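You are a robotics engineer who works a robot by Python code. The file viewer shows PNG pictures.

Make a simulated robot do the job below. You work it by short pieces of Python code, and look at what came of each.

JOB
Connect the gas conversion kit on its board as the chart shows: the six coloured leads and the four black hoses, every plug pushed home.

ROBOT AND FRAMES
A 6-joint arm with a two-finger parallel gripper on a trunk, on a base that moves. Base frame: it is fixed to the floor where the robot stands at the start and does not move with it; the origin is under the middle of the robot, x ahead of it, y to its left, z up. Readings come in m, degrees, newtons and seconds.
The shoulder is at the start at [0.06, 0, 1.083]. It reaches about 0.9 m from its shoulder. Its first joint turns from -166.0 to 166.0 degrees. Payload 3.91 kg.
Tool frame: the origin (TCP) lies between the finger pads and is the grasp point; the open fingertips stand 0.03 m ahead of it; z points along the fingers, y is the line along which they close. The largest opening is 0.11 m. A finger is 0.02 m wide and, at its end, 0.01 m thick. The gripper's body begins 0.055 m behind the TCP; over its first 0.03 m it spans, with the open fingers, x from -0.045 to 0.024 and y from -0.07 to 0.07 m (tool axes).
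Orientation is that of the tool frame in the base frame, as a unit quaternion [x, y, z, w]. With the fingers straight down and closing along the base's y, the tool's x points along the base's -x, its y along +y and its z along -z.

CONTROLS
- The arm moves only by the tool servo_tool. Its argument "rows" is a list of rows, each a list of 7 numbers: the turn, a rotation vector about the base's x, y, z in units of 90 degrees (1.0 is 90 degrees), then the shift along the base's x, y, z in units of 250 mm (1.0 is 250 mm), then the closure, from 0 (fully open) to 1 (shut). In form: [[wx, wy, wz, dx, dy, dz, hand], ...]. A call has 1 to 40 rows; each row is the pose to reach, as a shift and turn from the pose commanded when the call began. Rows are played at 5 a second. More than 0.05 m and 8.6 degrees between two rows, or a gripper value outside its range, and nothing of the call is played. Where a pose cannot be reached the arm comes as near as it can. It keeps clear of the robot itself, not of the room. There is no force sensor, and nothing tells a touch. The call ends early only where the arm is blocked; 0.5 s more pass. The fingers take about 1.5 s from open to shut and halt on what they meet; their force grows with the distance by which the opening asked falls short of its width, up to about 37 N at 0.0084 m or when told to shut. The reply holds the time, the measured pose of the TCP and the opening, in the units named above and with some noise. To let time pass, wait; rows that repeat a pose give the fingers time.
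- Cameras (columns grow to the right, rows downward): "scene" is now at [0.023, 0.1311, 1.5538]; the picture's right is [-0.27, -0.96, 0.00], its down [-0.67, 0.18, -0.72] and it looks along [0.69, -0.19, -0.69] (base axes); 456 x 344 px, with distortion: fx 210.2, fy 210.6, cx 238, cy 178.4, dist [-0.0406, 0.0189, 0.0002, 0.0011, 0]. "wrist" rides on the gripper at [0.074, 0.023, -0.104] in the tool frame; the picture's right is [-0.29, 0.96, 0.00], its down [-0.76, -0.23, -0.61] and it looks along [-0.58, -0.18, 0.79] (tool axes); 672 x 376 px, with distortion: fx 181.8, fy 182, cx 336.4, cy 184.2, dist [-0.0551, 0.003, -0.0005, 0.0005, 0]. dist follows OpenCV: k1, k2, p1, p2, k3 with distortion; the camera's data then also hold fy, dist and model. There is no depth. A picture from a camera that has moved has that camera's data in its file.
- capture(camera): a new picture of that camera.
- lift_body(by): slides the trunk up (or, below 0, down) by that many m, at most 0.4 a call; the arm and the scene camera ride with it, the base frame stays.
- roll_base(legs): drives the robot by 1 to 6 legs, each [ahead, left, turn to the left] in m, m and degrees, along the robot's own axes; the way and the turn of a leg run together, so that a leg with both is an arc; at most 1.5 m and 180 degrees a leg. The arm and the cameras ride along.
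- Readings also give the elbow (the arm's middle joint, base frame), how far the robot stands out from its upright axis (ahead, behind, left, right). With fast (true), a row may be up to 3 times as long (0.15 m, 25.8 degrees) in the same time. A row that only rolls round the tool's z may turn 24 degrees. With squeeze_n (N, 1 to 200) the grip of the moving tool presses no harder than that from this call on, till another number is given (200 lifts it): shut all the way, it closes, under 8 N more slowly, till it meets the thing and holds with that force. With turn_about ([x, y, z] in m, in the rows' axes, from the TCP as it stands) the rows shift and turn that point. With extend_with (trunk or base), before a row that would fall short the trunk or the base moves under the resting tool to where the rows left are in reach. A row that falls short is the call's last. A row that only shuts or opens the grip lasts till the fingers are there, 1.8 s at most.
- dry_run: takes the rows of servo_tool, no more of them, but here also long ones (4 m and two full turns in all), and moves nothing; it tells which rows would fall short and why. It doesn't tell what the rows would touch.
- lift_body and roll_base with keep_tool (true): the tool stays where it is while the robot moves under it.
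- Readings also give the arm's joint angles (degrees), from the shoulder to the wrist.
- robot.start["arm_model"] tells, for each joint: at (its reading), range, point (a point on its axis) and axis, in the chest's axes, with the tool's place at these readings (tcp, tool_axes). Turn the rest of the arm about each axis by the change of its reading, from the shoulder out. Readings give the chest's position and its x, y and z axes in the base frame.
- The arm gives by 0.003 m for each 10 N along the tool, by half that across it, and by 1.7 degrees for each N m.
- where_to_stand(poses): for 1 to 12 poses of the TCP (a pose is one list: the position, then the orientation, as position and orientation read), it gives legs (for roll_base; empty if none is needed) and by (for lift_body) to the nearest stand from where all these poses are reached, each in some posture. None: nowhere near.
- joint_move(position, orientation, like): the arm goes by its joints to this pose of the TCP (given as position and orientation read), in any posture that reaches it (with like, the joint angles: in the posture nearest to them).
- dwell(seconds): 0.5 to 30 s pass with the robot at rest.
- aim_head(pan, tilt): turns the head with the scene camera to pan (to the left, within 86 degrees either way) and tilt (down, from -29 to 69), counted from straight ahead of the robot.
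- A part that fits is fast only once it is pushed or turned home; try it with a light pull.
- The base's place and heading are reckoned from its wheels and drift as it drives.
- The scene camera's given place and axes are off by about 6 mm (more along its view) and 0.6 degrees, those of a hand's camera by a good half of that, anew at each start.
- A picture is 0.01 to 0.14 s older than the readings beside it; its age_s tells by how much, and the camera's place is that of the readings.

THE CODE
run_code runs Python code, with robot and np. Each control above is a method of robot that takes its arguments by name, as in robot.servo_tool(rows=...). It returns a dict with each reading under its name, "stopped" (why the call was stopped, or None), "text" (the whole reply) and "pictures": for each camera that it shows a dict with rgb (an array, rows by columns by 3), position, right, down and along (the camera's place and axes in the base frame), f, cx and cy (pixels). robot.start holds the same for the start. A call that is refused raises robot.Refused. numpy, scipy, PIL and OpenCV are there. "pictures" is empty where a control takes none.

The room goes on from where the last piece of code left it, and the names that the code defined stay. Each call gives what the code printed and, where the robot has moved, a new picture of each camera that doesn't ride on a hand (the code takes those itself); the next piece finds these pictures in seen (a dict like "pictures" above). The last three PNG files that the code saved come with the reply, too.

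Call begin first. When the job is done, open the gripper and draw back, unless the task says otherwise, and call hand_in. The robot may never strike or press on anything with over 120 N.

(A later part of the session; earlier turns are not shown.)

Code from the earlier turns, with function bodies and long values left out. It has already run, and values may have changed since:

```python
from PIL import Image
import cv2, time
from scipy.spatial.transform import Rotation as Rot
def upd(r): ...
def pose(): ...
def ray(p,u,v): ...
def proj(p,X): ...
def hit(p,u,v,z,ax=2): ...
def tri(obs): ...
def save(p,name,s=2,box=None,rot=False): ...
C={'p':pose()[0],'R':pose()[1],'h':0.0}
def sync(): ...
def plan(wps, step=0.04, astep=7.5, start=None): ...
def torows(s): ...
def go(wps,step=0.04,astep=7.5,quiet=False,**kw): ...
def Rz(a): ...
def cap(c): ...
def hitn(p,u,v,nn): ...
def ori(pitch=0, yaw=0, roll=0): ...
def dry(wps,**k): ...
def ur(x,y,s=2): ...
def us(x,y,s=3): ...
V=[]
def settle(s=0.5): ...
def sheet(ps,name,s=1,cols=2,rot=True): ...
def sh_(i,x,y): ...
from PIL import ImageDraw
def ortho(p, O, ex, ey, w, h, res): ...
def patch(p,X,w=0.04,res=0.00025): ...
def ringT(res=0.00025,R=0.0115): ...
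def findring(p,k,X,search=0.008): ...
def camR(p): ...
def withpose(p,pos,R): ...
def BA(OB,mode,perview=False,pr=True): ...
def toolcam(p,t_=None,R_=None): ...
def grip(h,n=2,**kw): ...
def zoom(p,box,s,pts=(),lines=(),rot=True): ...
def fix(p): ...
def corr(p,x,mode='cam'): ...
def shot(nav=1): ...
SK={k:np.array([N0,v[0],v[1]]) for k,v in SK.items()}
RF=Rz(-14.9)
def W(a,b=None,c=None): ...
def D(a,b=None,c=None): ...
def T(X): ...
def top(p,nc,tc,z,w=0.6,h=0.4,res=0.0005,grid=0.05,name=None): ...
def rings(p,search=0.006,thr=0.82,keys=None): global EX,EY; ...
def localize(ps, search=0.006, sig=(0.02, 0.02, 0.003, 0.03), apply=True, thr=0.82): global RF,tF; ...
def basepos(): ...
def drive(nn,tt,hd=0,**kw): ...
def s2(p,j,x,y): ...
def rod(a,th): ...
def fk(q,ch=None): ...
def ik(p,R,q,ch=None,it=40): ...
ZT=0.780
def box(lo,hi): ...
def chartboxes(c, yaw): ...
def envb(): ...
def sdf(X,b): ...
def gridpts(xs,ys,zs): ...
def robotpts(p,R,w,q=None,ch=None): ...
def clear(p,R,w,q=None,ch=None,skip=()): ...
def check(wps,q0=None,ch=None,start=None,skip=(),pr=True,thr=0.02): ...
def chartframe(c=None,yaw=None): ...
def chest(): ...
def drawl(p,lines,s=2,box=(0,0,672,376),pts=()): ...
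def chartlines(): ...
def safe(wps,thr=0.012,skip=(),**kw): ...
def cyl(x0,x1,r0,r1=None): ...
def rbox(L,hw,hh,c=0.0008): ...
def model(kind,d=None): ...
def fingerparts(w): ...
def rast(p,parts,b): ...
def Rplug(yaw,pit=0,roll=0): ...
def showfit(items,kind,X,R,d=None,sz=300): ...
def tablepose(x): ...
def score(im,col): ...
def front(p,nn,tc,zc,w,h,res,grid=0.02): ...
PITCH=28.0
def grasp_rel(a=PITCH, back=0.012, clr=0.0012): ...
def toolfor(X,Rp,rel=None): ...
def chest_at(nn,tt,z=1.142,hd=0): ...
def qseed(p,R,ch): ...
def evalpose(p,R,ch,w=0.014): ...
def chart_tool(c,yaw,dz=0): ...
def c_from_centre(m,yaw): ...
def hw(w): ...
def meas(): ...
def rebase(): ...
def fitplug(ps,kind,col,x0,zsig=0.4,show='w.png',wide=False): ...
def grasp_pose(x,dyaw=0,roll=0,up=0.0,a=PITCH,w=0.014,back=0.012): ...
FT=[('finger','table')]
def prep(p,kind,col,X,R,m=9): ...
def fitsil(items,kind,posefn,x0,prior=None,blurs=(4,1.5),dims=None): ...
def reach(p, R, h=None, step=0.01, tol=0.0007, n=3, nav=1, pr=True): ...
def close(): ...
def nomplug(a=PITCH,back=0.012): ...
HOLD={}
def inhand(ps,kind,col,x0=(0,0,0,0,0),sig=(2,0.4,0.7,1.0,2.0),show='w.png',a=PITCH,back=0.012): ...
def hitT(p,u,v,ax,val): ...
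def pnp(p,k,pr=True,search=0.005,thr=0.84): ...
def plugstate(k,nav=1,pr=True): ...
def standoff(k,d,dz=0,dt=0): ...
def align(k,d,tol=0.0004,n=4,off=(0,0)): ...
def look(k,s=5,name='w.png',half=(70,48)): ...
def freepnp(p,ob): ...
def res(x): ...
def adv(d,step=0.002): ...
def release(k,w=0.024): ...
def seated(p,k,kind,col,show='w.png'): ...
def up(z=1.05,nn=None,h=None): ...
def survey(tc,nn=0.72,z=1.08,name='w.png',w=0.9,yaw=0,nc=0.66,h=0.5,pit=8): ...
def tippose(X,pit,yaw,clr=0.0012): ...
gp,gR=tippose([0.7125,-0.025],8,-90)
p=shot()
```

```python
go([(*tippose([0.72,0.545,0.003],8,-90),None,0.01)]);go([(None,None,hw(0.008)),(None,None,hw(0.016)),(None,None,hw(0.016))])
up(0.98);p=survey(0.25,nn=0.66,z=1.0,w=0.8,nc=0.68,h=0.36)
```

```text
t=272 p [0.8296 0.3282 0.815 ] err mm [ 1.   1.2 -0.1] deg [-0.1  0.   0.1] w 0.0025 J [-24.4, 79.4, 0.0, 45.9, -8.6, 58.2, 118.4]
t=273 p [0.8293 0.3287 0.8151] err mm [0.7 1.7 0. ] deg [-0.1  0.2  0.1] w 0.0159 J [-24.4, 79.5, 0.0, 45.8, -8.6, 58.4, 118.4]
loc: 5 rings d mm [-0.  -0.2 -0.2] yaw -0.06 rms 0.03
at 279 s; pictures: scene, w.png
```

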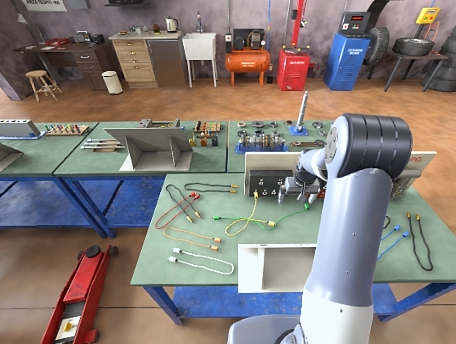

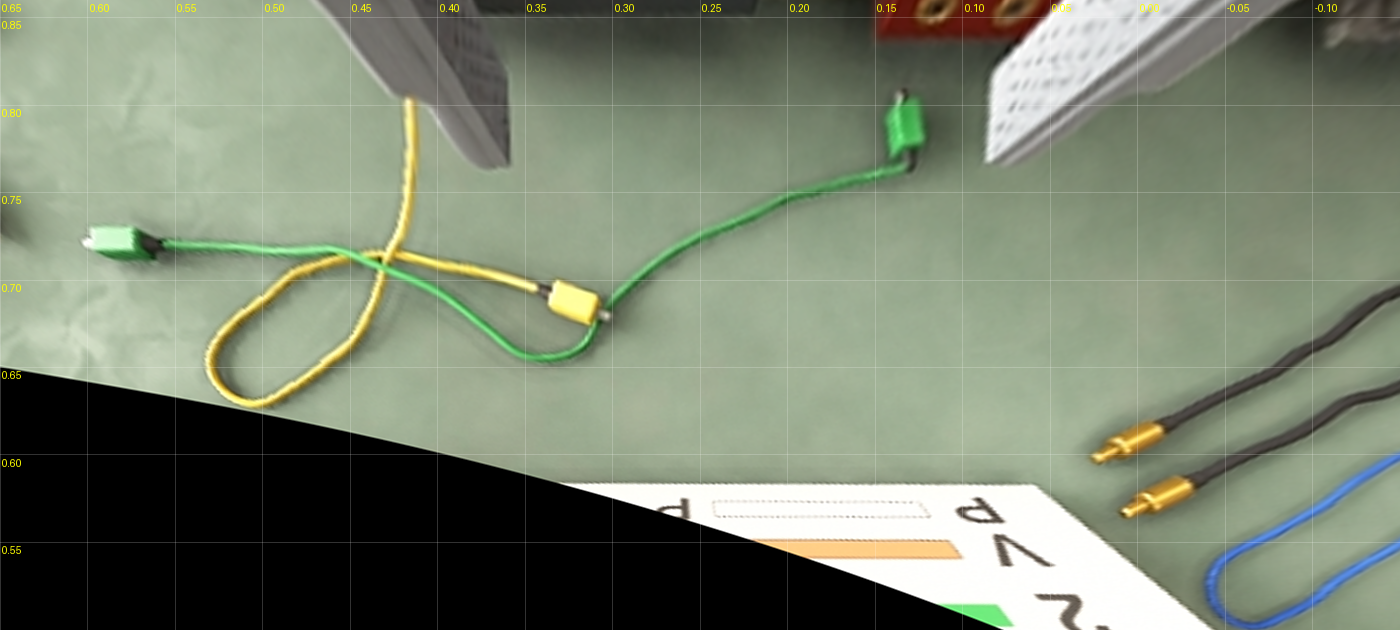

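```python
def hover(kind,col,x0,dyaw=0,roll=0,w=0.028,via=0.12,thr=0.006,wide=True,a=PITCH):
    x0=np.array(x0,float);g1,R=grasp_pose(x0,dyaw,roll,via,a=a);g2,_=grasp_pose(x0,dyaw,roll,0.03,a=a)
    back=R.apply([0,0,-1])*[1,1,0]*0.02
    safe([(g1+back,R,hw(w)),(g2,R,hw(w),0.025)],thr=thr,quiet=True);settle();p=shot(2)
    localize([p],0.008,sig=(0.003,0.003,0.001,0.002))
    x=fitplug([p],kind,col,x0,wide=wide,show=None);x=fitplug([p],kind,col,np.r_[x[:2],x0[2],x[3],x0[4]],show=None)
    its=[prep(p,kind,col,*tablepose(x))];fitsil(its,kind,tablepose,x,blurs=(1.5,))
    a_=showfit(its,kind,*tablepose(x));b_=np.array(zoom(p,(236,40,436,190),4))
    Image.fromarray(np.hstack([a_,b_])).save('w.png')
    return x
def grab(kind,col,x,dyaw=0,roll=0,thr=0.004,a=PITCH,dz=0):
    gp,gR=grasp_pose(x,dyaw,roll,dz,a=a)
    c=check([(gp,gR,None)],skip=FT,pr=False)
    if min(c['mn'].values())<thr or c['bad']>0.001: print('unsafe',c['low']);raise RuntimeError
    reach(gp+[0,0,0.007],gR,n=1);pa=reach(gp,gR,step=0.004,n=1)
    close();pb=shot(3);e=RF.inv().apply(meas()[0]-gp)*1000;e0=pa['position'][2]-pb['position'][2]
    zerr=e[2]+e0*1000/3
    print('tool err',e.round(1))
    HOLD['pic']=pb;HOLD['z0']=-zerr
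    inhand([pb],kind,col,x0=(0,0,-zerr,0,0),sig=(20,4,7,10,20),show=None,a=a)
    inhand([pb],kind,col,x0=(0,0,-zerr,0,0),show='h.png',a=a)
    h=np.array(Image.open('h.png'));z=np.hstack([np.array(zoom(q,(290,100,390,190),5)) for q in(pa,pb)])
    Image.fromarray(np.hstack([h[:450],z])).save('w.png')
xG=hover('lead','green',[800,134,787,8,0])
```

```text
loc: 9 rings d mm [0.  1.3 1.1] yaw -0.02 rms 0.07
plug [797.8 134.8 787.    6.7   0. ] cost 7.4
plug [797.7 134.8 787.    6.5   0. ] cost 7.4
at 282 s; pictures: scene, w.png
```

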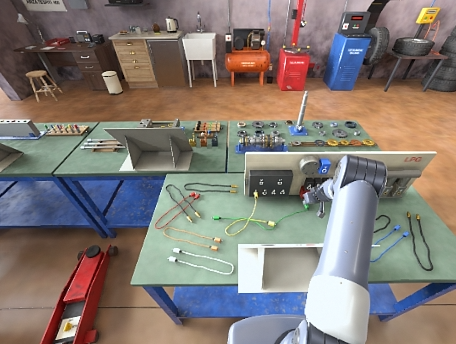

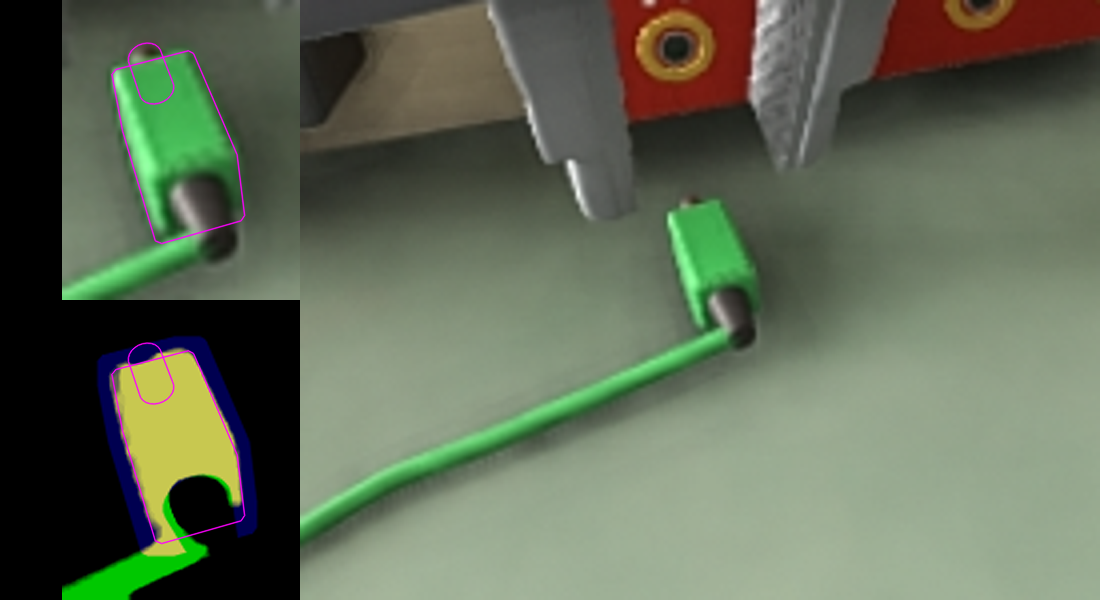

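```python
grab('lead','green',xG)
```

```text
reach err [-0.4 -1.4 -1.7] [-0.1  0.3  0. ]
 reach err [ 1.5 -0.1  0.9] [-0.1 -0.1 -0. ]
width 0.013
tool err [ 0.7 -0.7 -1. ]
inhand [-15.67   3.11   8.18  -3.51  -3.28] cost 9.0
inhand [-1.51  0.41 -0.19 -0.72  1.41] cost 9.4
at 287 s; pictures: scene, h.png, w.png
```

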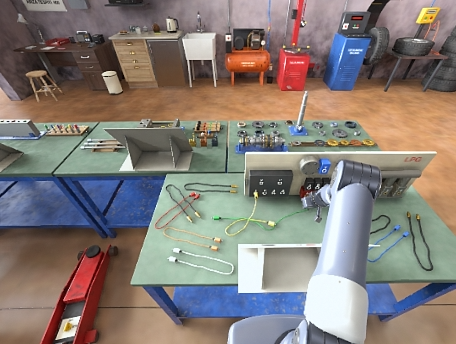

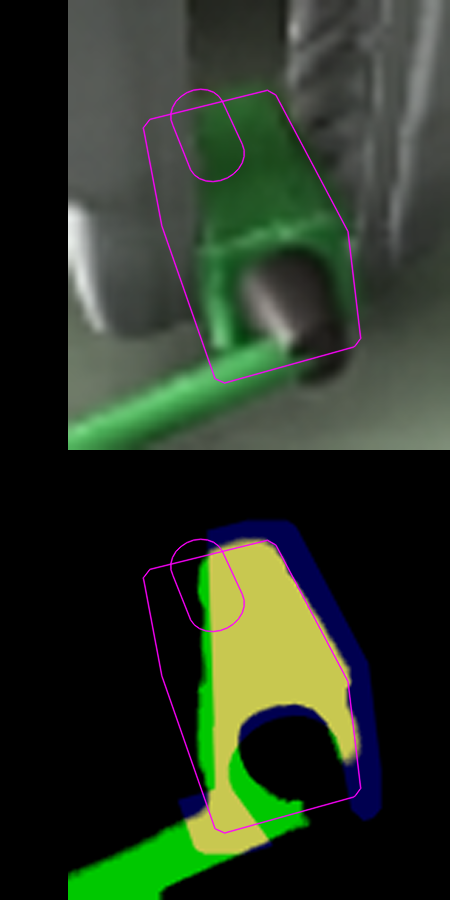

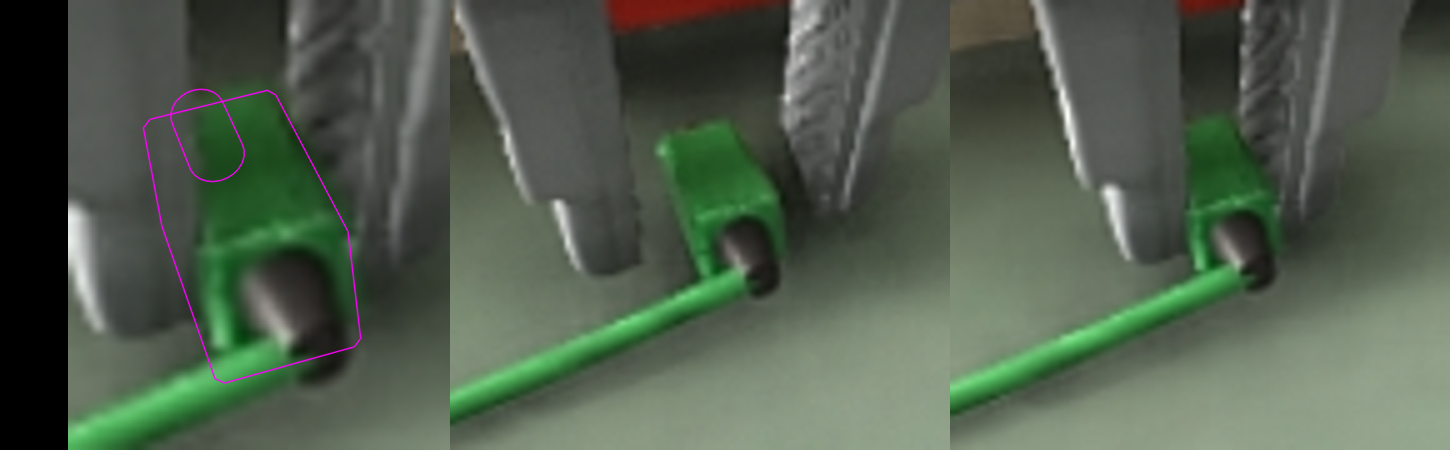

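```python
safe([(C['p']+D(-0.03,0,0.04),None,1.0,0.015),(W(0.73,0.10,0.93),ori(28,-25),1.0)],thr=0.0);settle();p=shot(3)
inhand([p],'lead','green',x0=(0,0,HOLD['z0'],0,0),sig=(20,4,7,10,20),show=None)
inhand([p],'lead','green',x0=(0,0,HOLD['z0'],0,0));save(p,'w2.png',2,rot=True)
```

```text
t=289 p [ 0.7212 -0.1082  0.9304] err mm [ 2.1 -0.7 -0.3] deg [-0.2 -0.3 -0. ] w 0.013 J [20.9, 57.5, 0.0, 75.4, -5.5, 18.9, 8.5]
inhand [ 14.27  -0.7  -10.57   4.65   0.22] cost 6.1
inhand [ 0.76  0.5  -0.51 -0.59 -0.56] cost 9.9
at 290 s; pictures: scene, w.png, w2.png
```

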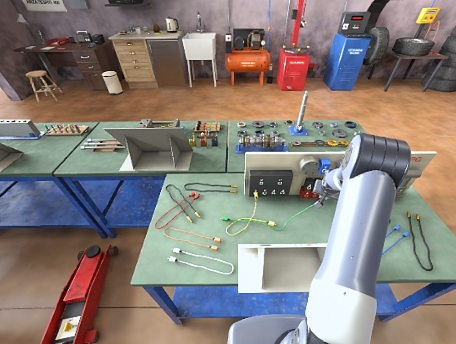

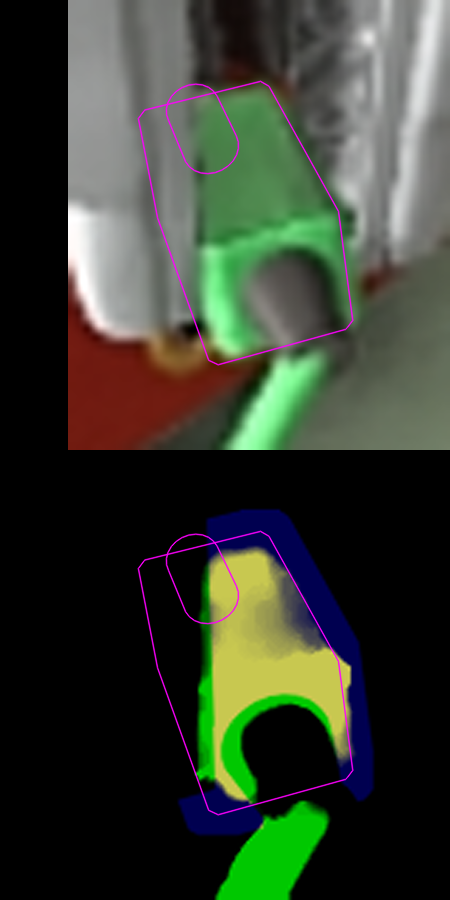

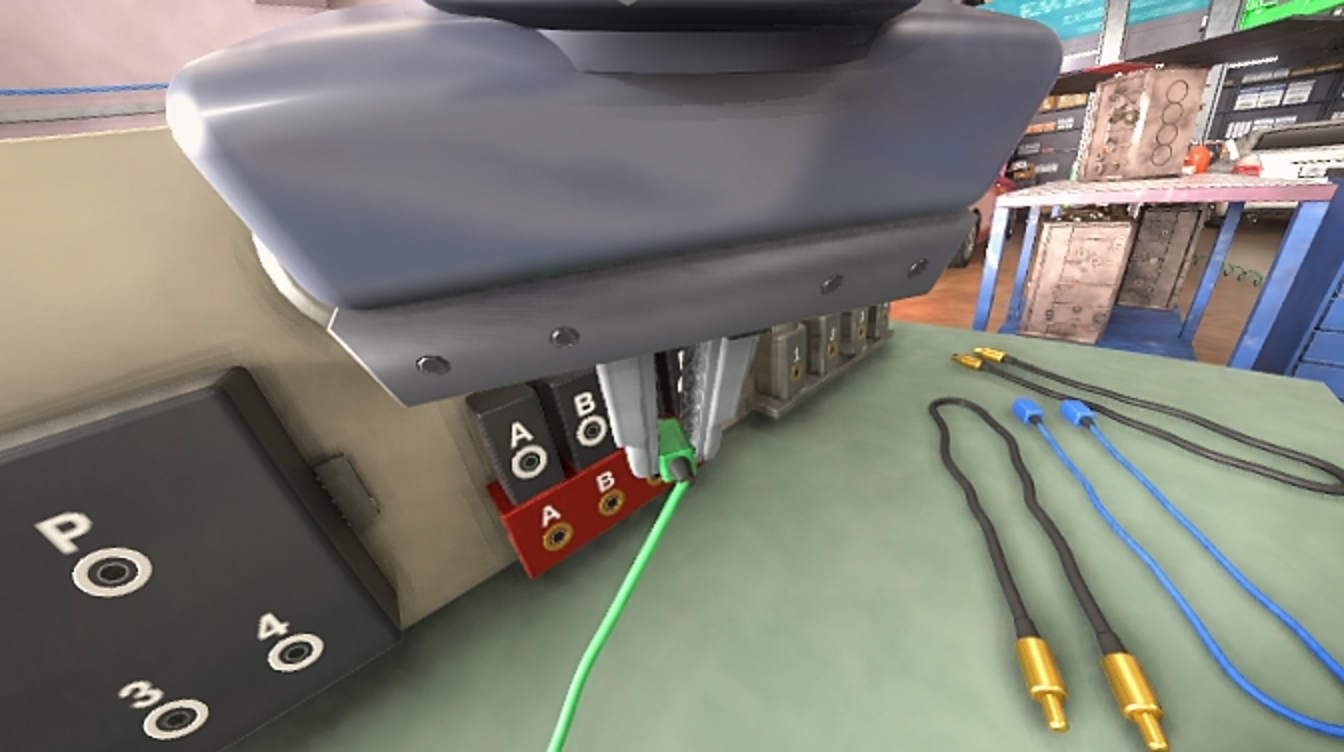

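```python
def sethold(x,kind,col,a=PITCH):
    X0,R0=nomplug(a);x=np.array(x,float);HOLD.update(X=X0+R0.apply(x[:3]*1e-3),R=R0*Rplug(x[3],x[4]),x=x,kind=kind,col=col)
def approach(k,off=(0,0),pre=()):
    L=0.009 if HOLD['kind']=='lead' else 0.012
    safe(list(pre)+[(*standoff(k,0.075,0.025),1.0),(*standoff(k,0.04),1.0,0.015)],step=0.025,quiet=True,thr=0.008);settle()
    localize([shot()],0.012,sig=(0.004,0.004,0.001,0.003))
    align(k,L+0.012,n=2,off=off);return align(k,L+0.003,n=4,off=off)
def push(k,maxdef=0.0085):
    L=0.009 if HOLD['kind']=='lead' else 0.012
    X=plugstate(k,pr=False)[0];n0=X[0];tot=0;log=[];prev=None
    d=(-L+0.005)-n0
    for i in range(14):
        adv(d);tot+=d;X,tip,Rp,P,R=plugstate(k,pr=False);de=n0+tot-X[0]
        log.append('%.1f(%.1f|%.1f,%.1f)'%(X[0]*1000,de*1000,tip[1]*1000,tip[2]*1000))
        if X[0]<-L+0.0013 and de>0.0055:
            print('MISS',*log);adv(-tot);return False
        if de>maxdef or (X[0]>-0.0012 and de>0.007 and prev is not None and X[0]-prev<0.0005): break
        prev=X[0];d=0.003 if X[0]<-0.003 else 0.0018
        d=min(d,maxdef+0.001-de)
    print('push face(defl|t,z):',*log)
    im=look(k,s=8,half=(35,30),name=None);HOLD['im']=im
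    adv(-de);X2=plugstate(k,pr=False)[0];print('unloaded face n %.1f'%(X2[0]*1000))
    im.save('w.png')
    return X2[0]>-0.0015
def pulltest(k):
    adv(-0.002);X=plugstate(k,pr=False)[0];adv(0.002);print('after light pull: face n %.1f'%(X[0]*1000));return X[0]
sethold((-1.2,-0.1,0.3,0.17,0.4),'lead','green')
approach('C2',pre=[(W(0.72,0.25,0.94),ori(28,0),1.0)]);look('C2',name='w2.png');ok=push('C2');print(ok)
```

```text
loc: 10 rings d mm [-1.5 -0.  -0.6] yaw -0.05 rms 0.06
face n -38.4 | tip t 1.21 z 1.19 | yaw 0.1 pitch 0.4  [HA HB HC HD RA RB RC RD P C4] shift [-0.1  0.  -0. ] sd [0.8 0.6 0.6] rms 0.1
face n -21.0 | tip t -0.59 z 0.23 | yaw -0.3 pitch -0.2  [HA HB HD RA RB RC RD P V C4] shift [-1.1  0.4  0.5] sd [0.8 0.5 0.6] rms 0.1
face n -21.0 | tip t -0.58 z 0.23 | yaw -0.3 pitch -0.2  [HA HB HC HD RA RB RC RD P V C4] shift [-1.2  0.4  0.5] sd [0.8 0.5 0.5] rms 0.1
face n -11.9 | tip t -0.56 z -0.08 | yaw -0.3 pitch -0.2  [HA HB HC HD RA RB RC RD P V C4] shift [-1.5  0.2 -0.1] sd [0.7 0.5 0.5] rms 0.1
face n -12.2 | tip t 1.03 z -0.03 | yaw -0.3 pitch -0.2  [HA HB HC HD RA RB RC RD P V C4] shift [-0.9 -0.2  0.5] sd [0.7 0.5 0.5] rms 0.1
face n -12.2 | tip t -0.64 z 0.10 | yaw -0.3 pitch -0.2  [HA HB HC HD RA RB RC RD P V C4] shift [-1.2  0.1  0.4] sd [0.7 0.5 0.5] rms 0.1
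MISS -9.8(5.8|-0.1,-1.1)
False
at 303 s; pictures: scene, w2.png
```

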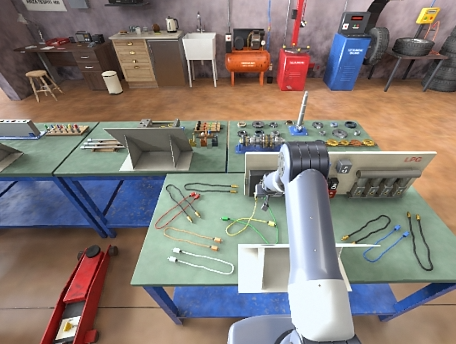

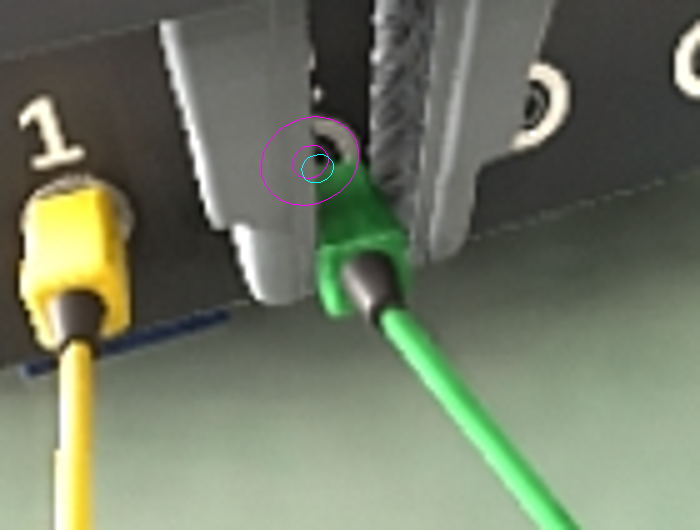

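```python
def Lof(): return 0.0095 if HOLD['kind']=='lead' else 0.012
def align(k,d,tol=0.0005,n=4,off=(0,0),gain=0.8,pr=True):
    for i in range(n):
        X,tip,Rp,P,R=plugstate(k,pr=pr)
        e=np.array([-d-X[0],off[0]-tip[1],off[1]-tip[2]]);ax=Rp.apply([1,0,0])
        if np.linalg.norm(e[1:])<tol and abs(e[0])<0.0012 and np.hypot(ax[1],ax[2])<0.012: return True
        if i==n-1: break
        Rc=Rot.from_rotvec(D(np.cross(ax,[1,0,0]))) if np.hypot(ax[1],ax[2])>0.009 else Rot.identity()
        g=np.where(np.abs(e)>0.002,1.0,gain)
        tipw=W(tip+SK[k]);dp=D(e*g)+(tipw+Rc.apply(P-tipw)-P)
        go([(C['p']+dp,Rc*C['R'],1.0,0.004)],quiet=True);settle()
    return False
def wiggle(r):
    c=C['p'].copy();go([(c+D(0,r*np.sin(a),r*np.cos(a)),None,1.0) for a in np.linspace(0,2*np.pi,11)]+[(c,None,1.0)],quiet=True);settle()
def push(k,maxdef=0.0085,off=(0,0)):
    L=Lof();X,tip=plugstate(k,pr=False)[:2];n0=X[0];tot=0;log=[];prev=None
    def st(tag=''):
        X,tip,Rp,P,R=plugstate(k,pr=False);de=n0+tot-X[0]
        log.append(tag+'%.1f(%.1f|%.1f,%.1f)'%(X[0]*1000,de*1000,tip[1]*1000,tip[2]*1000));return X,tip,de
    d=(-L+0.0028)-n0;adv(d,0.001);tot+=d;X,tip,de=st()
    for r in (0,0.0011,0.0019,0.0027):
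        if X[0]>-L+0.0011: break
        e=np.array([0,off[0]-tip[1],off[1]-tip[2]])
        if r==0:
            go([(C['p']+D(e*1.2+[0.0005,0,0]),None,1.0)],quiet=True);tot+=0.0005;settle()
        else: wiggle(r)
        X,tip,de=st('w%.1f:'%(r*1000))
    if X[0]<=-L+0.0011:
        print('MISS',*log);adv(-tot);return False
    d=0.0025
    for i in range(14):
        adv(d);tot+=d;prev=X[0];X,tip,de=st()
        if de>maxdef or (X[0]>-0.0012 and de>0.007 and X[0]-prev<0.0005): break
        d=0.003 if X[0]<-0.003 else 0.0018
        d=min(d,maxdef+0.001-de)
    print('push face(defl|t,z):',*log)
    im=look(k,s=8,half=(35,30),name=None);HOLD['im']=im
    adv(-de);X2=plugstate(k,pr=False)[0];print('unloaded face n %.1f'%(X2[0]*1000))
    im.save('w.png')
    return X2[0]>-0.0015
align('C2',0.0115,off=(-0.0002,0.0002));ok=push('C2',off=(-0.0002,0.0002));print(ok)
```

```text
face n -12.4 | tip t -0.43 z -0.22 | yaw -0.3 pitch -0.2  [HA HB HC HD RA RB RC RD P V C4] shift [-1.5  0.1 -0.2] sd [0.7 0.5 0.5] rms 0.1
push face(defl|t,z): -9.7(3.0|-0.3,-0.0) w0.0:-9.2(3.0|0.0,0.4) w1.1:-7.4(1.2|0.2,1.4) -6.5(2.8|0.1,1.1) -5.6(4.9|0.1,1.2) -1.7(4.0|0.2,1.2) -1.7(5.8|0.3,1.2) -1.6(7.5|0.3,1.2) -1.4(9.1|0.1,0.8)
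unloaded face n -1.2
True
at 316 s; pictures: scene, w.png
```

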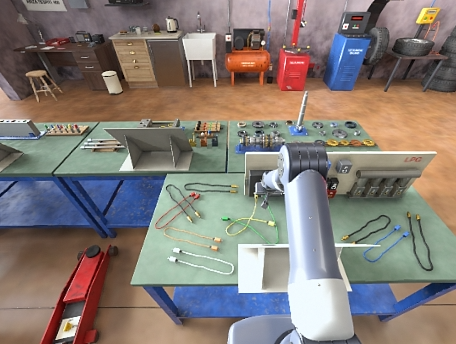

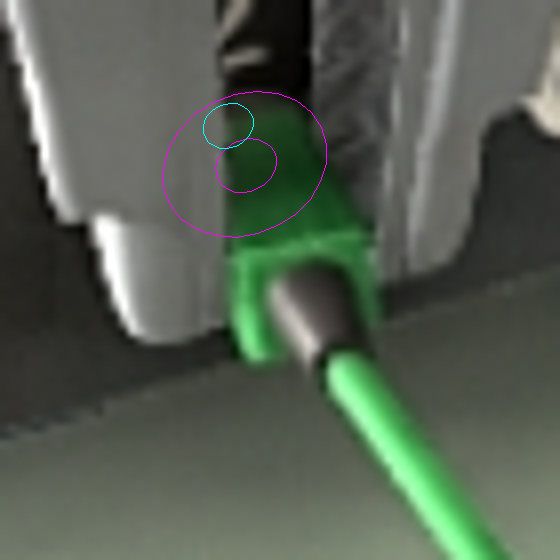

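```python
pulltest('C2');release('C2')
def gapview(ks,p,s=0.00012):
    pnp(p,ks[0]);q=p['pnp'];ims=[]
    for k in ks:
        uv=proj(q,W(SK[k]+[-0.012,0,0]))[0];dist=np.linalg.norm(W(SK[k])-q['position']);m=int(0.03*182/dist*1.15)
        b=(int(uv[0])-m,int(uv[1])-m,int(uv[0])+m,int(uv[1])+m)
        if min(b)<0 or b[2]>672 or b[3]>376: print(k,'out of view');continue
        hose=k[0] in 'HM';Lb=0.024 if hose else 0.026
        pts=cyl(-Lb,0,0.007) if hose else rbox(Lb,0.007,0.007)
        h=cv2.convexHull(proj(q,np.array([W(SK[k]+a) for a in pts])).astype(np.float32))[:,0]
        z=zoom(p,b,max(2,int(340/(2*m))),lines=[(np.vstack([h,h[:1]]),(255,0,255))]).resize((340,340));z0=zoom(p,b,max(2,int(340/(2*m)))).resize((340,340))
        ImageDraw.Draw(z0).text((3,3),k,fill=(255,255,0));ims.append(np.vstack([z0,z]))
    return np.hstack(ims)
safe([(W(0.73,0.30,0.93),ori(20,25),0.0),(W(0.735,0.345,0.895),ori(12,60),0.0)]);settle();p=shot(3)
save(p,'w2.png',2,rot=True);Image.fromarray(gapview(['C2','C1'],p)).save('w.png')
```

```text
after light pull: face n -1.3
NOT SAFE ikerr 0.0002 jump 11 lim 55 [  2.  63.  67.  15.  46. -72.] {'body/parts': 10}
Traceback (most recent call last):
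  File "code67", line 15, in <module>
    safe([(W(0.73,0.30,0.93),ori(20,25),0.0),(W(0.735,0.345,0.895),ori(12,60),0.0)]);settle();p=shot(3)
    ~~~~^^^^^^^^^^^^^^^^^^^^^^^^^^^^^^^^^^^^^^^^^^^^^^^^^^^^^^^^^^^^^^^^^^^^^^^^^^^^
  File "code35", line 6, in safe
    print('NOT SAFE ikerr %.4f jump %.0f lim %.0f'%(c['bad'],c['jump'],c['lim']),c['q'][JI].round(0),c['low']);raise RuntimeError('unsafe')
                                                                                                               ^^^^^^^^^^^^^^^^^^^^^^^^^^^^
RuntimeError: unsafe
at 321 s; pictures: scene
```

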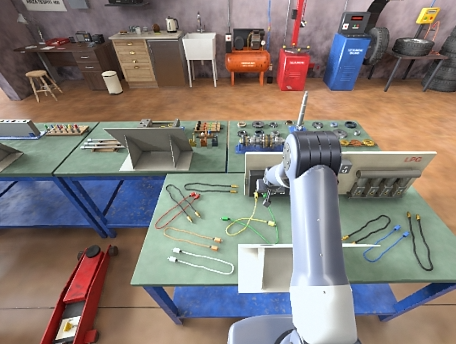

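```python
safe([(W(0.75,0.38,0.95),ori(20,0),0.5),(W(0.78,0.52,0.90),ori(20,-25),0.7)]);settle();p=shot(3)
save(p,'w2.png',2,rot=True);Image.fromarray(gapview(['C2','C1'],p)).save('w.png')
```

```text
t=323 p [0.8778 0.2877 0.9002] err mm [-0.6  3.5  0.1] deg [-0.4 -0.1 -0. ] w 0.0336 J [-22.5, 68.8, 0.0, 54.2, -21.4, 44.9, 60.7]
at 324 s; pictures: scene, w2.png, w.png
```

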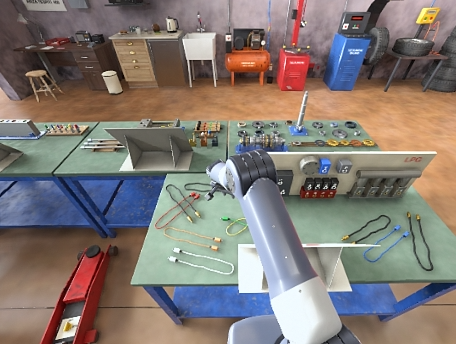

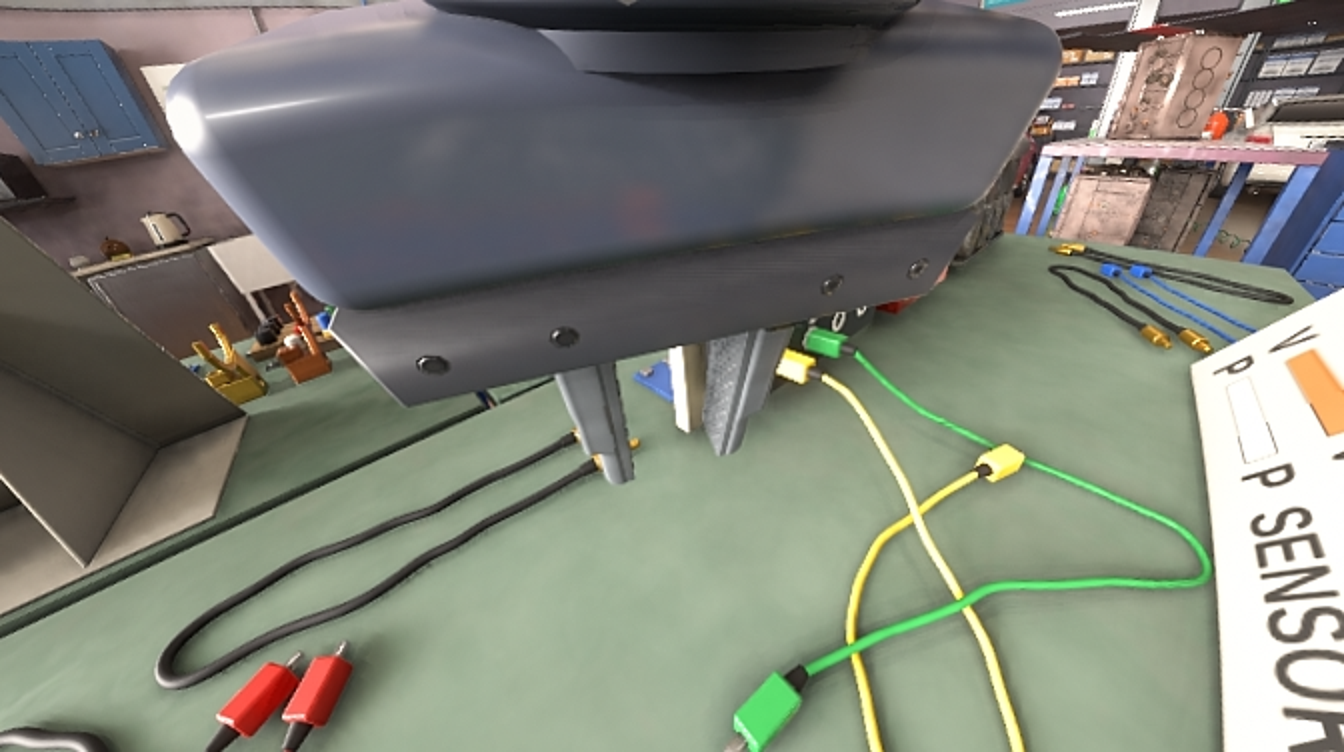

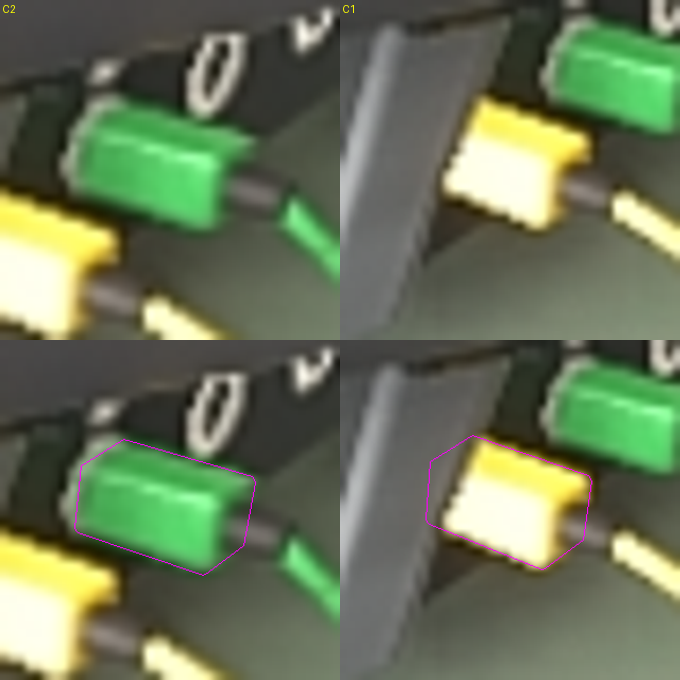

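```python
up(1.12,0.68);safe([(W(0.66,0.33,1.12),ori(15,0),0.7)],quiet=True)
drive(0.10,-0.14)
p=survey(-0.14,nn=0.62,z=1.02,w=0.8,nc=0.64,h=0.42,name='w2.png')
xH=hover('hose','brass',[602,13,787,115,0])
```

```text
base (array([ 0.0983, -0.1374]), np.float64(-0.45073564688227563)) None tcp [ 0.6536 -0.1373  1.1192]
loc: 8 rings d mm [ 2.4 -0.1 -1. ] yaw 0.01 rms 0.04
loc: 7 rings d mm [1.  2.1 0.4] yaw -0.00 rms 0.05
plug [602.3  13.1 787.  114.5  -0.1] cost 4.2
plug [602.3  13.2 787.  114.4  -0.1] cost 4.2
at 337 s; pictures: scene, w2.png, w.png
```

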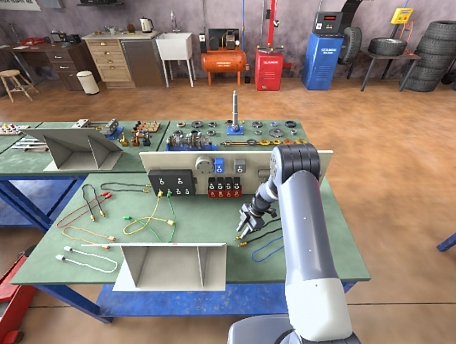

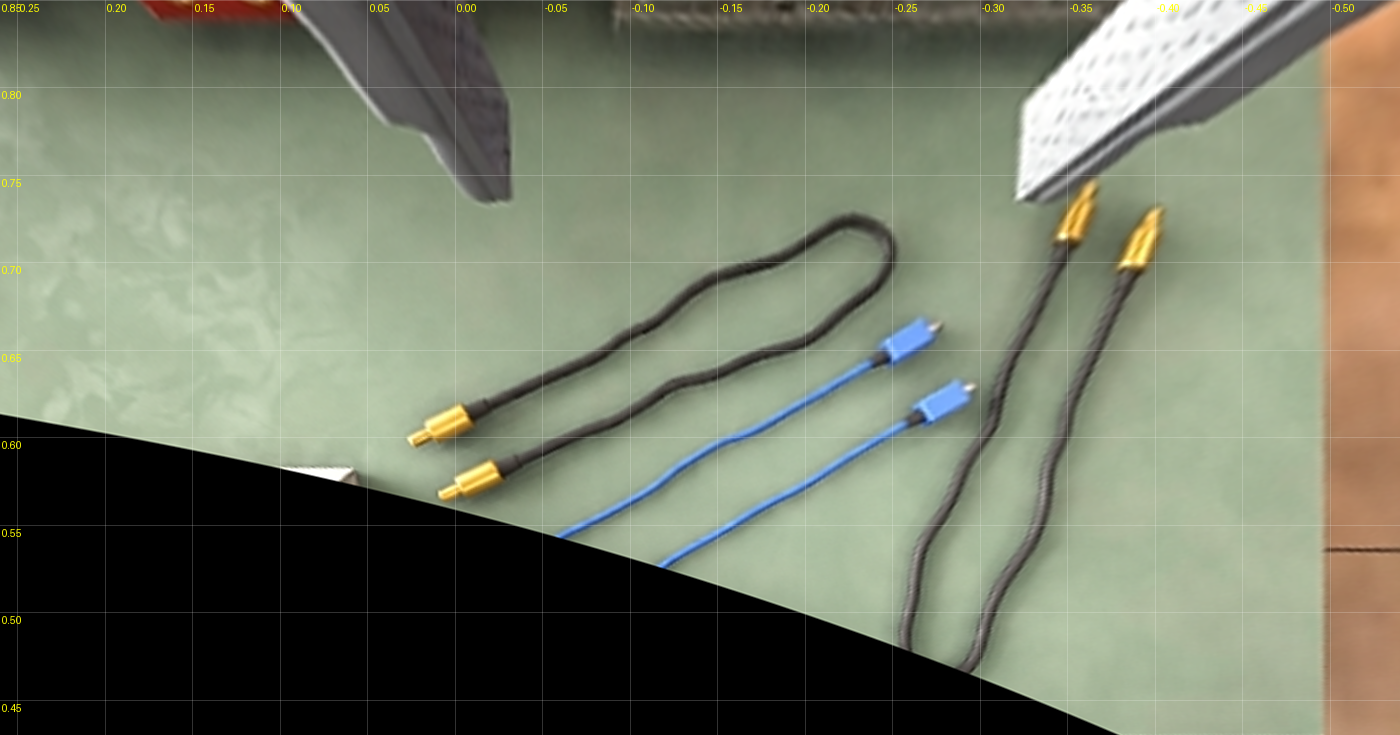

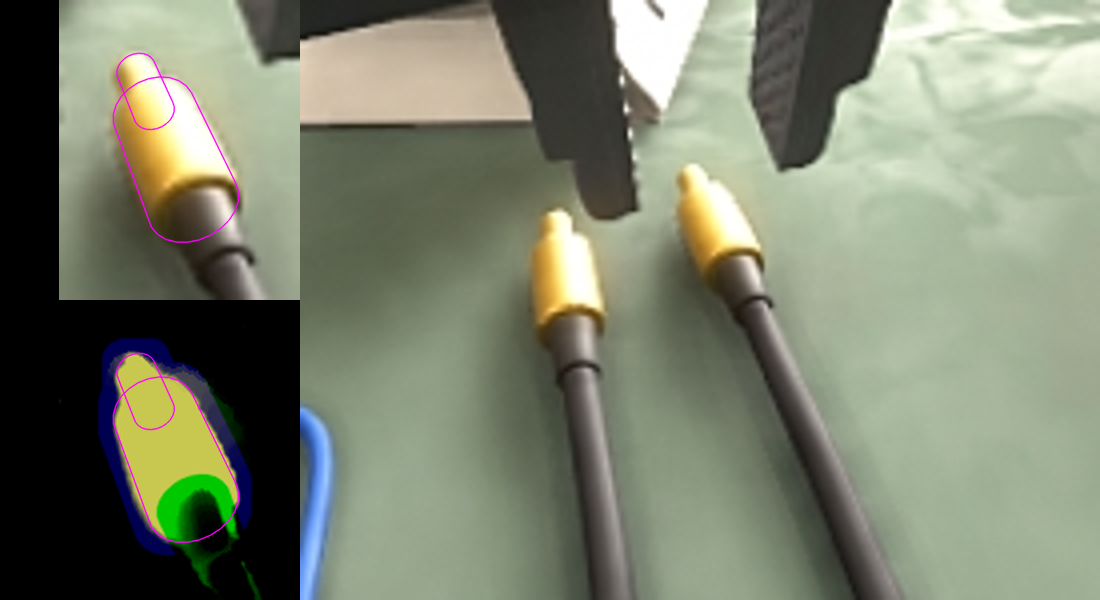

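```python
go([(None,None,hw(0.023))]*3,quiet=True)
grab('hose','brass',xH)
```

```text
reach err [-1.2  2.5  2.3] [-0.2 -0.  -0. ]
 reach err [ 0.5 -0.7 -0.4] [ 0.2 -0.2 -0. ]
width 0.0124
tool err [ 0.4 -0.6  0.3]
inhand [ -8.36  -2.08   4.54  -7.95 -10.17] cost 5.6
inhand [ 0.12 -0.69  0.75  0.5  -0.8 ] cost 8.8
at 343 s; pictures: scene, h.png, w.png
```

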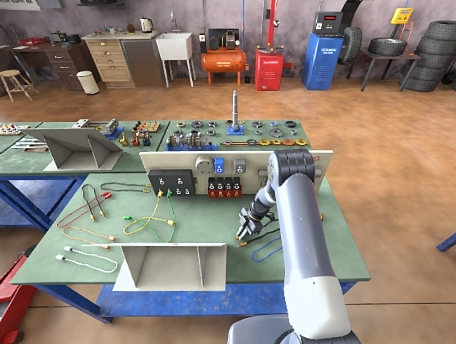

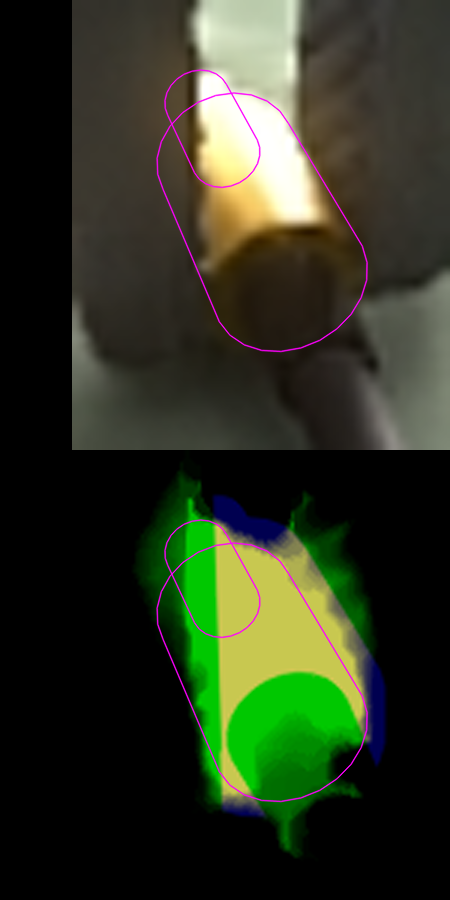

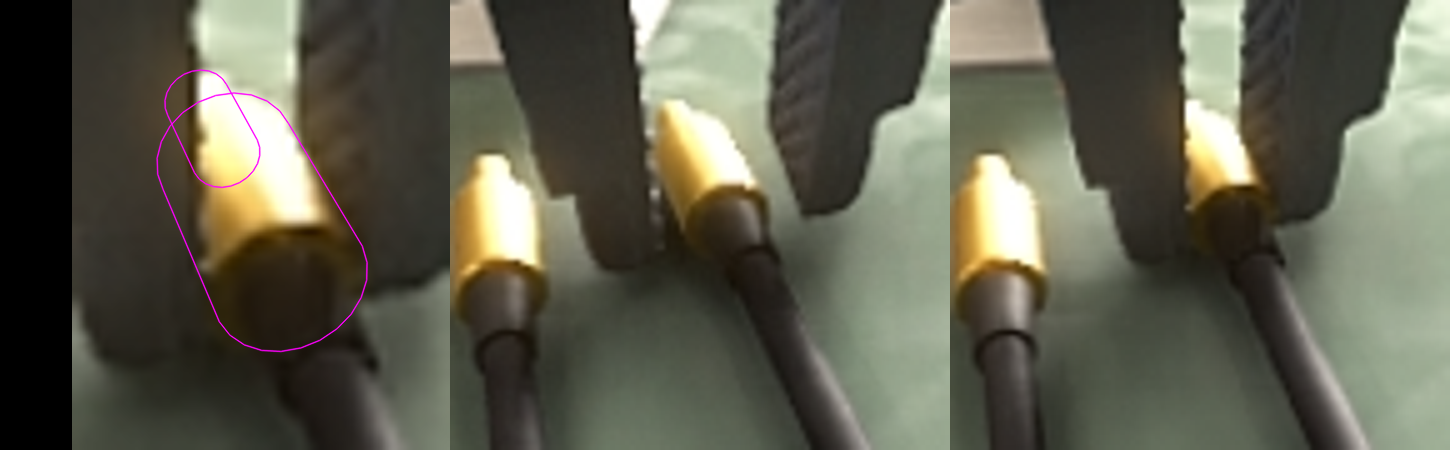

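```python
sethold((0.1,-0.1,0.2,0.17,0),'hose','brass')
safe([(C['p']+[0,0,0.05],None,1.0,0.015),(W(0.66,-0.06,0.93),ori(28,70),1.0),(W(0.72,-0.17,0.93),ori(28,10),1.0)],thr=0.0,step=0.025);settle();p=shot(3)
inhand([p],'hose','brass',x0=(0,-0.1,0,0.17,0),sig=(2,0.15,0.7,0.3,2),show='h.png')
save(cap('scene'),'s.png',4,(140,150,400,290))
```

```text
t=347 p [ 0.6393 -0.3651  0.9304] err mm [-0.2 -1.6  0.9] deg [-0.  -0.2 -0.1] w 0.0002 J [5.3, 53.6, 0.0, 84.7, 27.5, 16.1, -40.7]
inhand [ 0.99 -0.01 -0.47  0.07  0.86] cost 8.4
at 348 s; pictures: scene, h.png, s.png
```

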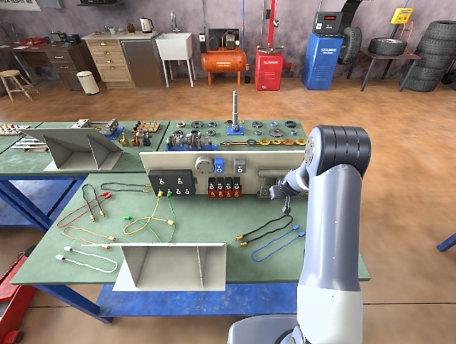

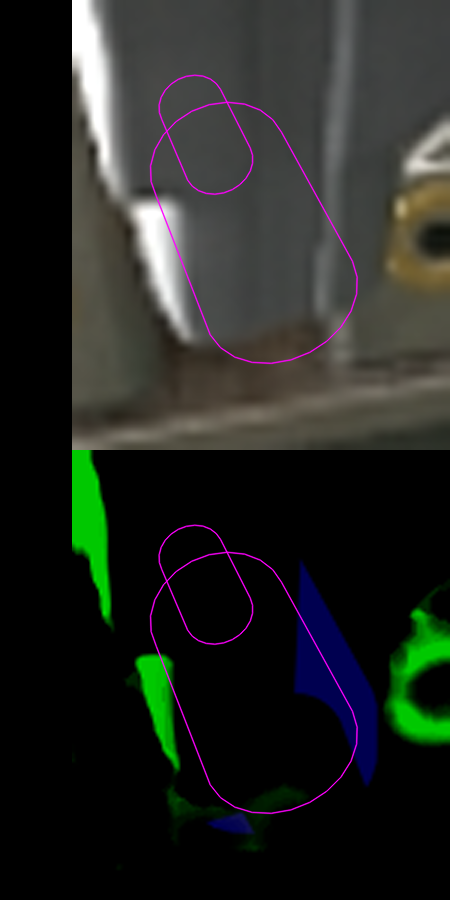

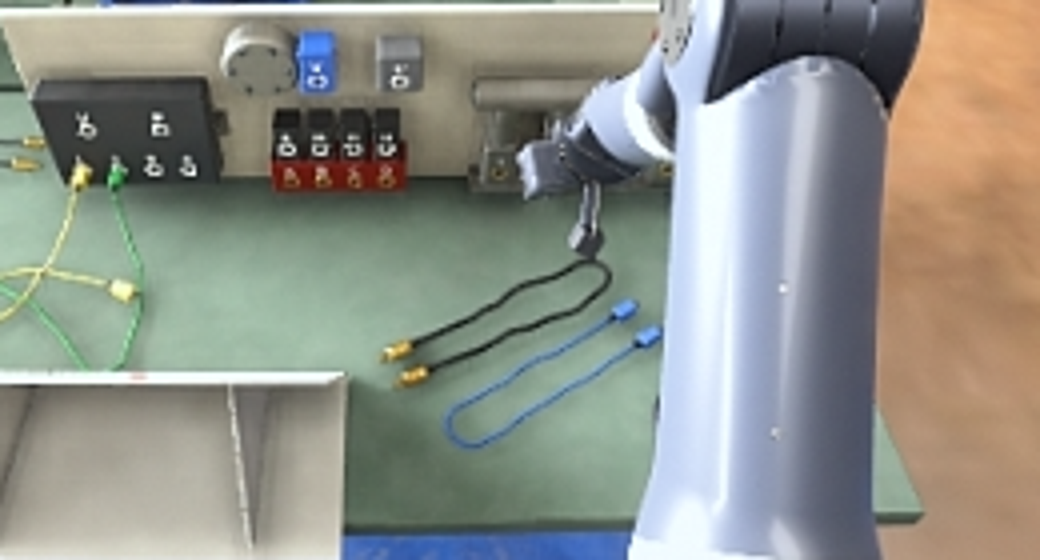

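```python
safe([(*tippose([0.76,-0.06,0.03],28,0,0),hw(0.014))],thr=0.0);settle();localize([shot()],0.008,sig=(0.003,0.003,0.001,0.002))
reach(*tippose([0.76,-0.06,0.004],28,0,0),n=1)
for i in range(8):
    p=shot();P,R,info=pnp(p,'HD')
    lo=lambda P,R:T(P+R.apply([0.01,0,0.03]))[2]-ZT
    print('cmd %.1f  vis %.1f  read %.1f'%(lo(C['p'],C['R'])*1000,lo(P,R)*1000,lo(*meas())*1000),info[-50:])
    if lo(P,R)-lo(C['p'],C['R'])>0.0028: break
    go([(C['p']-[0,0,0.001],None,None)],quiet=True);settle()
zoom(V[-1],(290,100,390,190),8).save('w.png')
go([(C['p']+[0,0,0.04],None,None,0.02)],quiet=True)
```

```text
t=350 p [ 0.6925 -0.2654  0.8374] err mm [-1.4 -1.  -3.3] deg [-0.4 -0.1 -0.1] w 0.0141 J [-9.5, 67.7, 0.0, 75.6, -26.1, 9.9, 33.5]
loc: 7 rings d mm [-1.2 -1.4 -0.8] yaw -0.05 rms 0.19
 reach err [1.1 1.5 2.4] [0.2 0.1 0.1]
cmd 4.0  vis 5.4  read 6.4 4] shift [ 0.1 -0.8 -0.9] sd [0.4 0.4 0.2] rms 0.2
cmd 3.0  vis 5.3  read 6.3 4] shift [ 0.1 -0.8 -1. ] sd [0.4 0.4 0.2] rms 0.2
cmd 2.0  vis 4.2  read 5.7 4] shift [-0.3 -0.2 -1.5] sd [0.4 0.4 0.2] rms 0.1
cmd 1.0  vis 3.1  read 4.8 4] shift [-0.3 -0.5 -1.8] sd [0.4 0.4 0.2] rms 0.1
cmd 0.0  vis 2.2  read 4.5 4] shift [-0.3 -0.2 -2.4] sd [0.4 0.4 0.2] rms 0.2
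cmd -1.0  vis 2.2  read 4.5 4] shift [-0.3 -0.3 -2.3] sd [0.4 0.4 0.2] rms 0.1
at 358 s; pictures: scene, w.png
```

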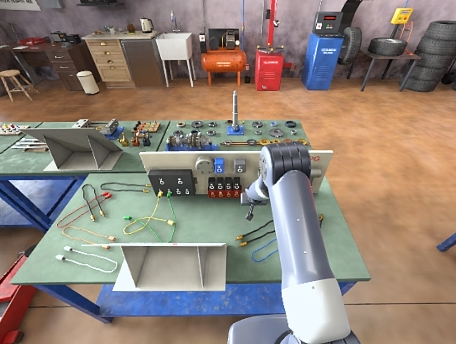

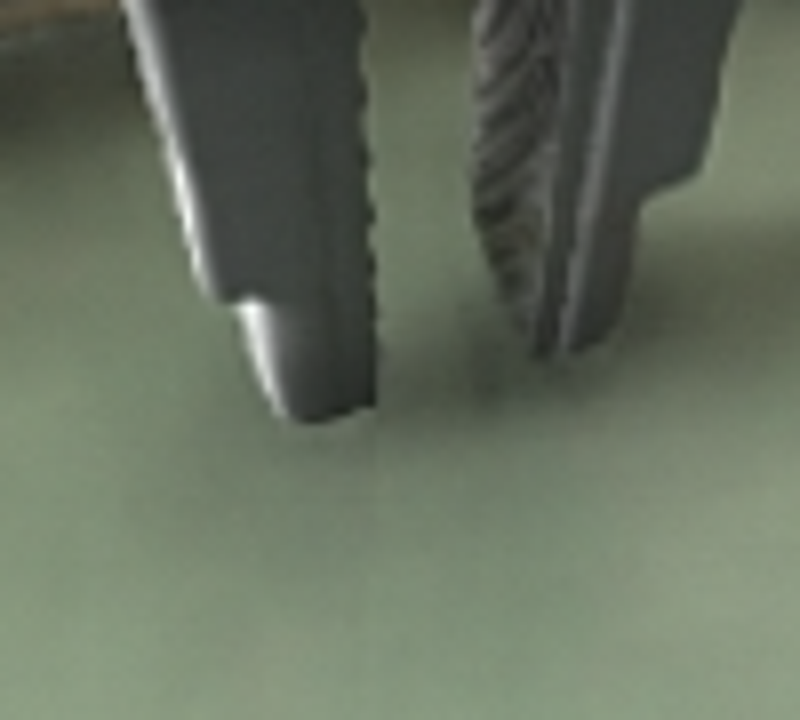

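```python
go([(C['p']-[0,0,0.036],None,None,0.012)],quiet=True);settle()
d0=None
for i in range(10):
    p=shot();P,R,info=pnp(p,'HD');df=lo(P,R)-lo(C['p'],C['R'])
    d0=df if d0 is None else d0
    print('cmd %.1f  vis %.1f  read %.1f'%(lo(C['p'],C['R'])*1000,lo(P,R)*1000,lo(*meas())*1000),np.degrees((R*C['R'].inv()).as_rotvec()).round(2))
    if df-d0>0.0028: break
    go([(C['p']-[0,0,0.001],None,None)],quiet=True);settle()
go([(C['p']+[0,0,0.04],None,None,0.02)],quiet=True)
```

```text
cmd 3.0  vis 5.6  read 7.4 [ 0.22 -0.01  0.06]
cmd 2.0  vis 4.6  read 6.1 [0.23 0.08 0.09]
cmd 1.0  vis 3.7  read 5.1 [0.24 0.09 0.12]
cmd 0.0  vis 2.5  read 3.6 [0.24 0.06 0.1 ]
cmd -1.0  vis 1.6  read 2.7 [0.26 0.09 0.09]
cmd -2.0  vis 0.6  read 0.9 [0.25 0.07 0.11]
cmd -3.0  vis -0.1  read 0.7 [0.2  0.07 0.1 ]
cmd -4.0  vis -0.2  read 0.7 [ 0.21 -0.07  0.13]
cmd -5.0  vis -0.2  read 0.5 [ 0.21 -0.11  0.12]
cmd -6.0  vis -0.2  read 0.5 [ 0.19 -0.13  0.11]
at 369 s; pictures: scene
```

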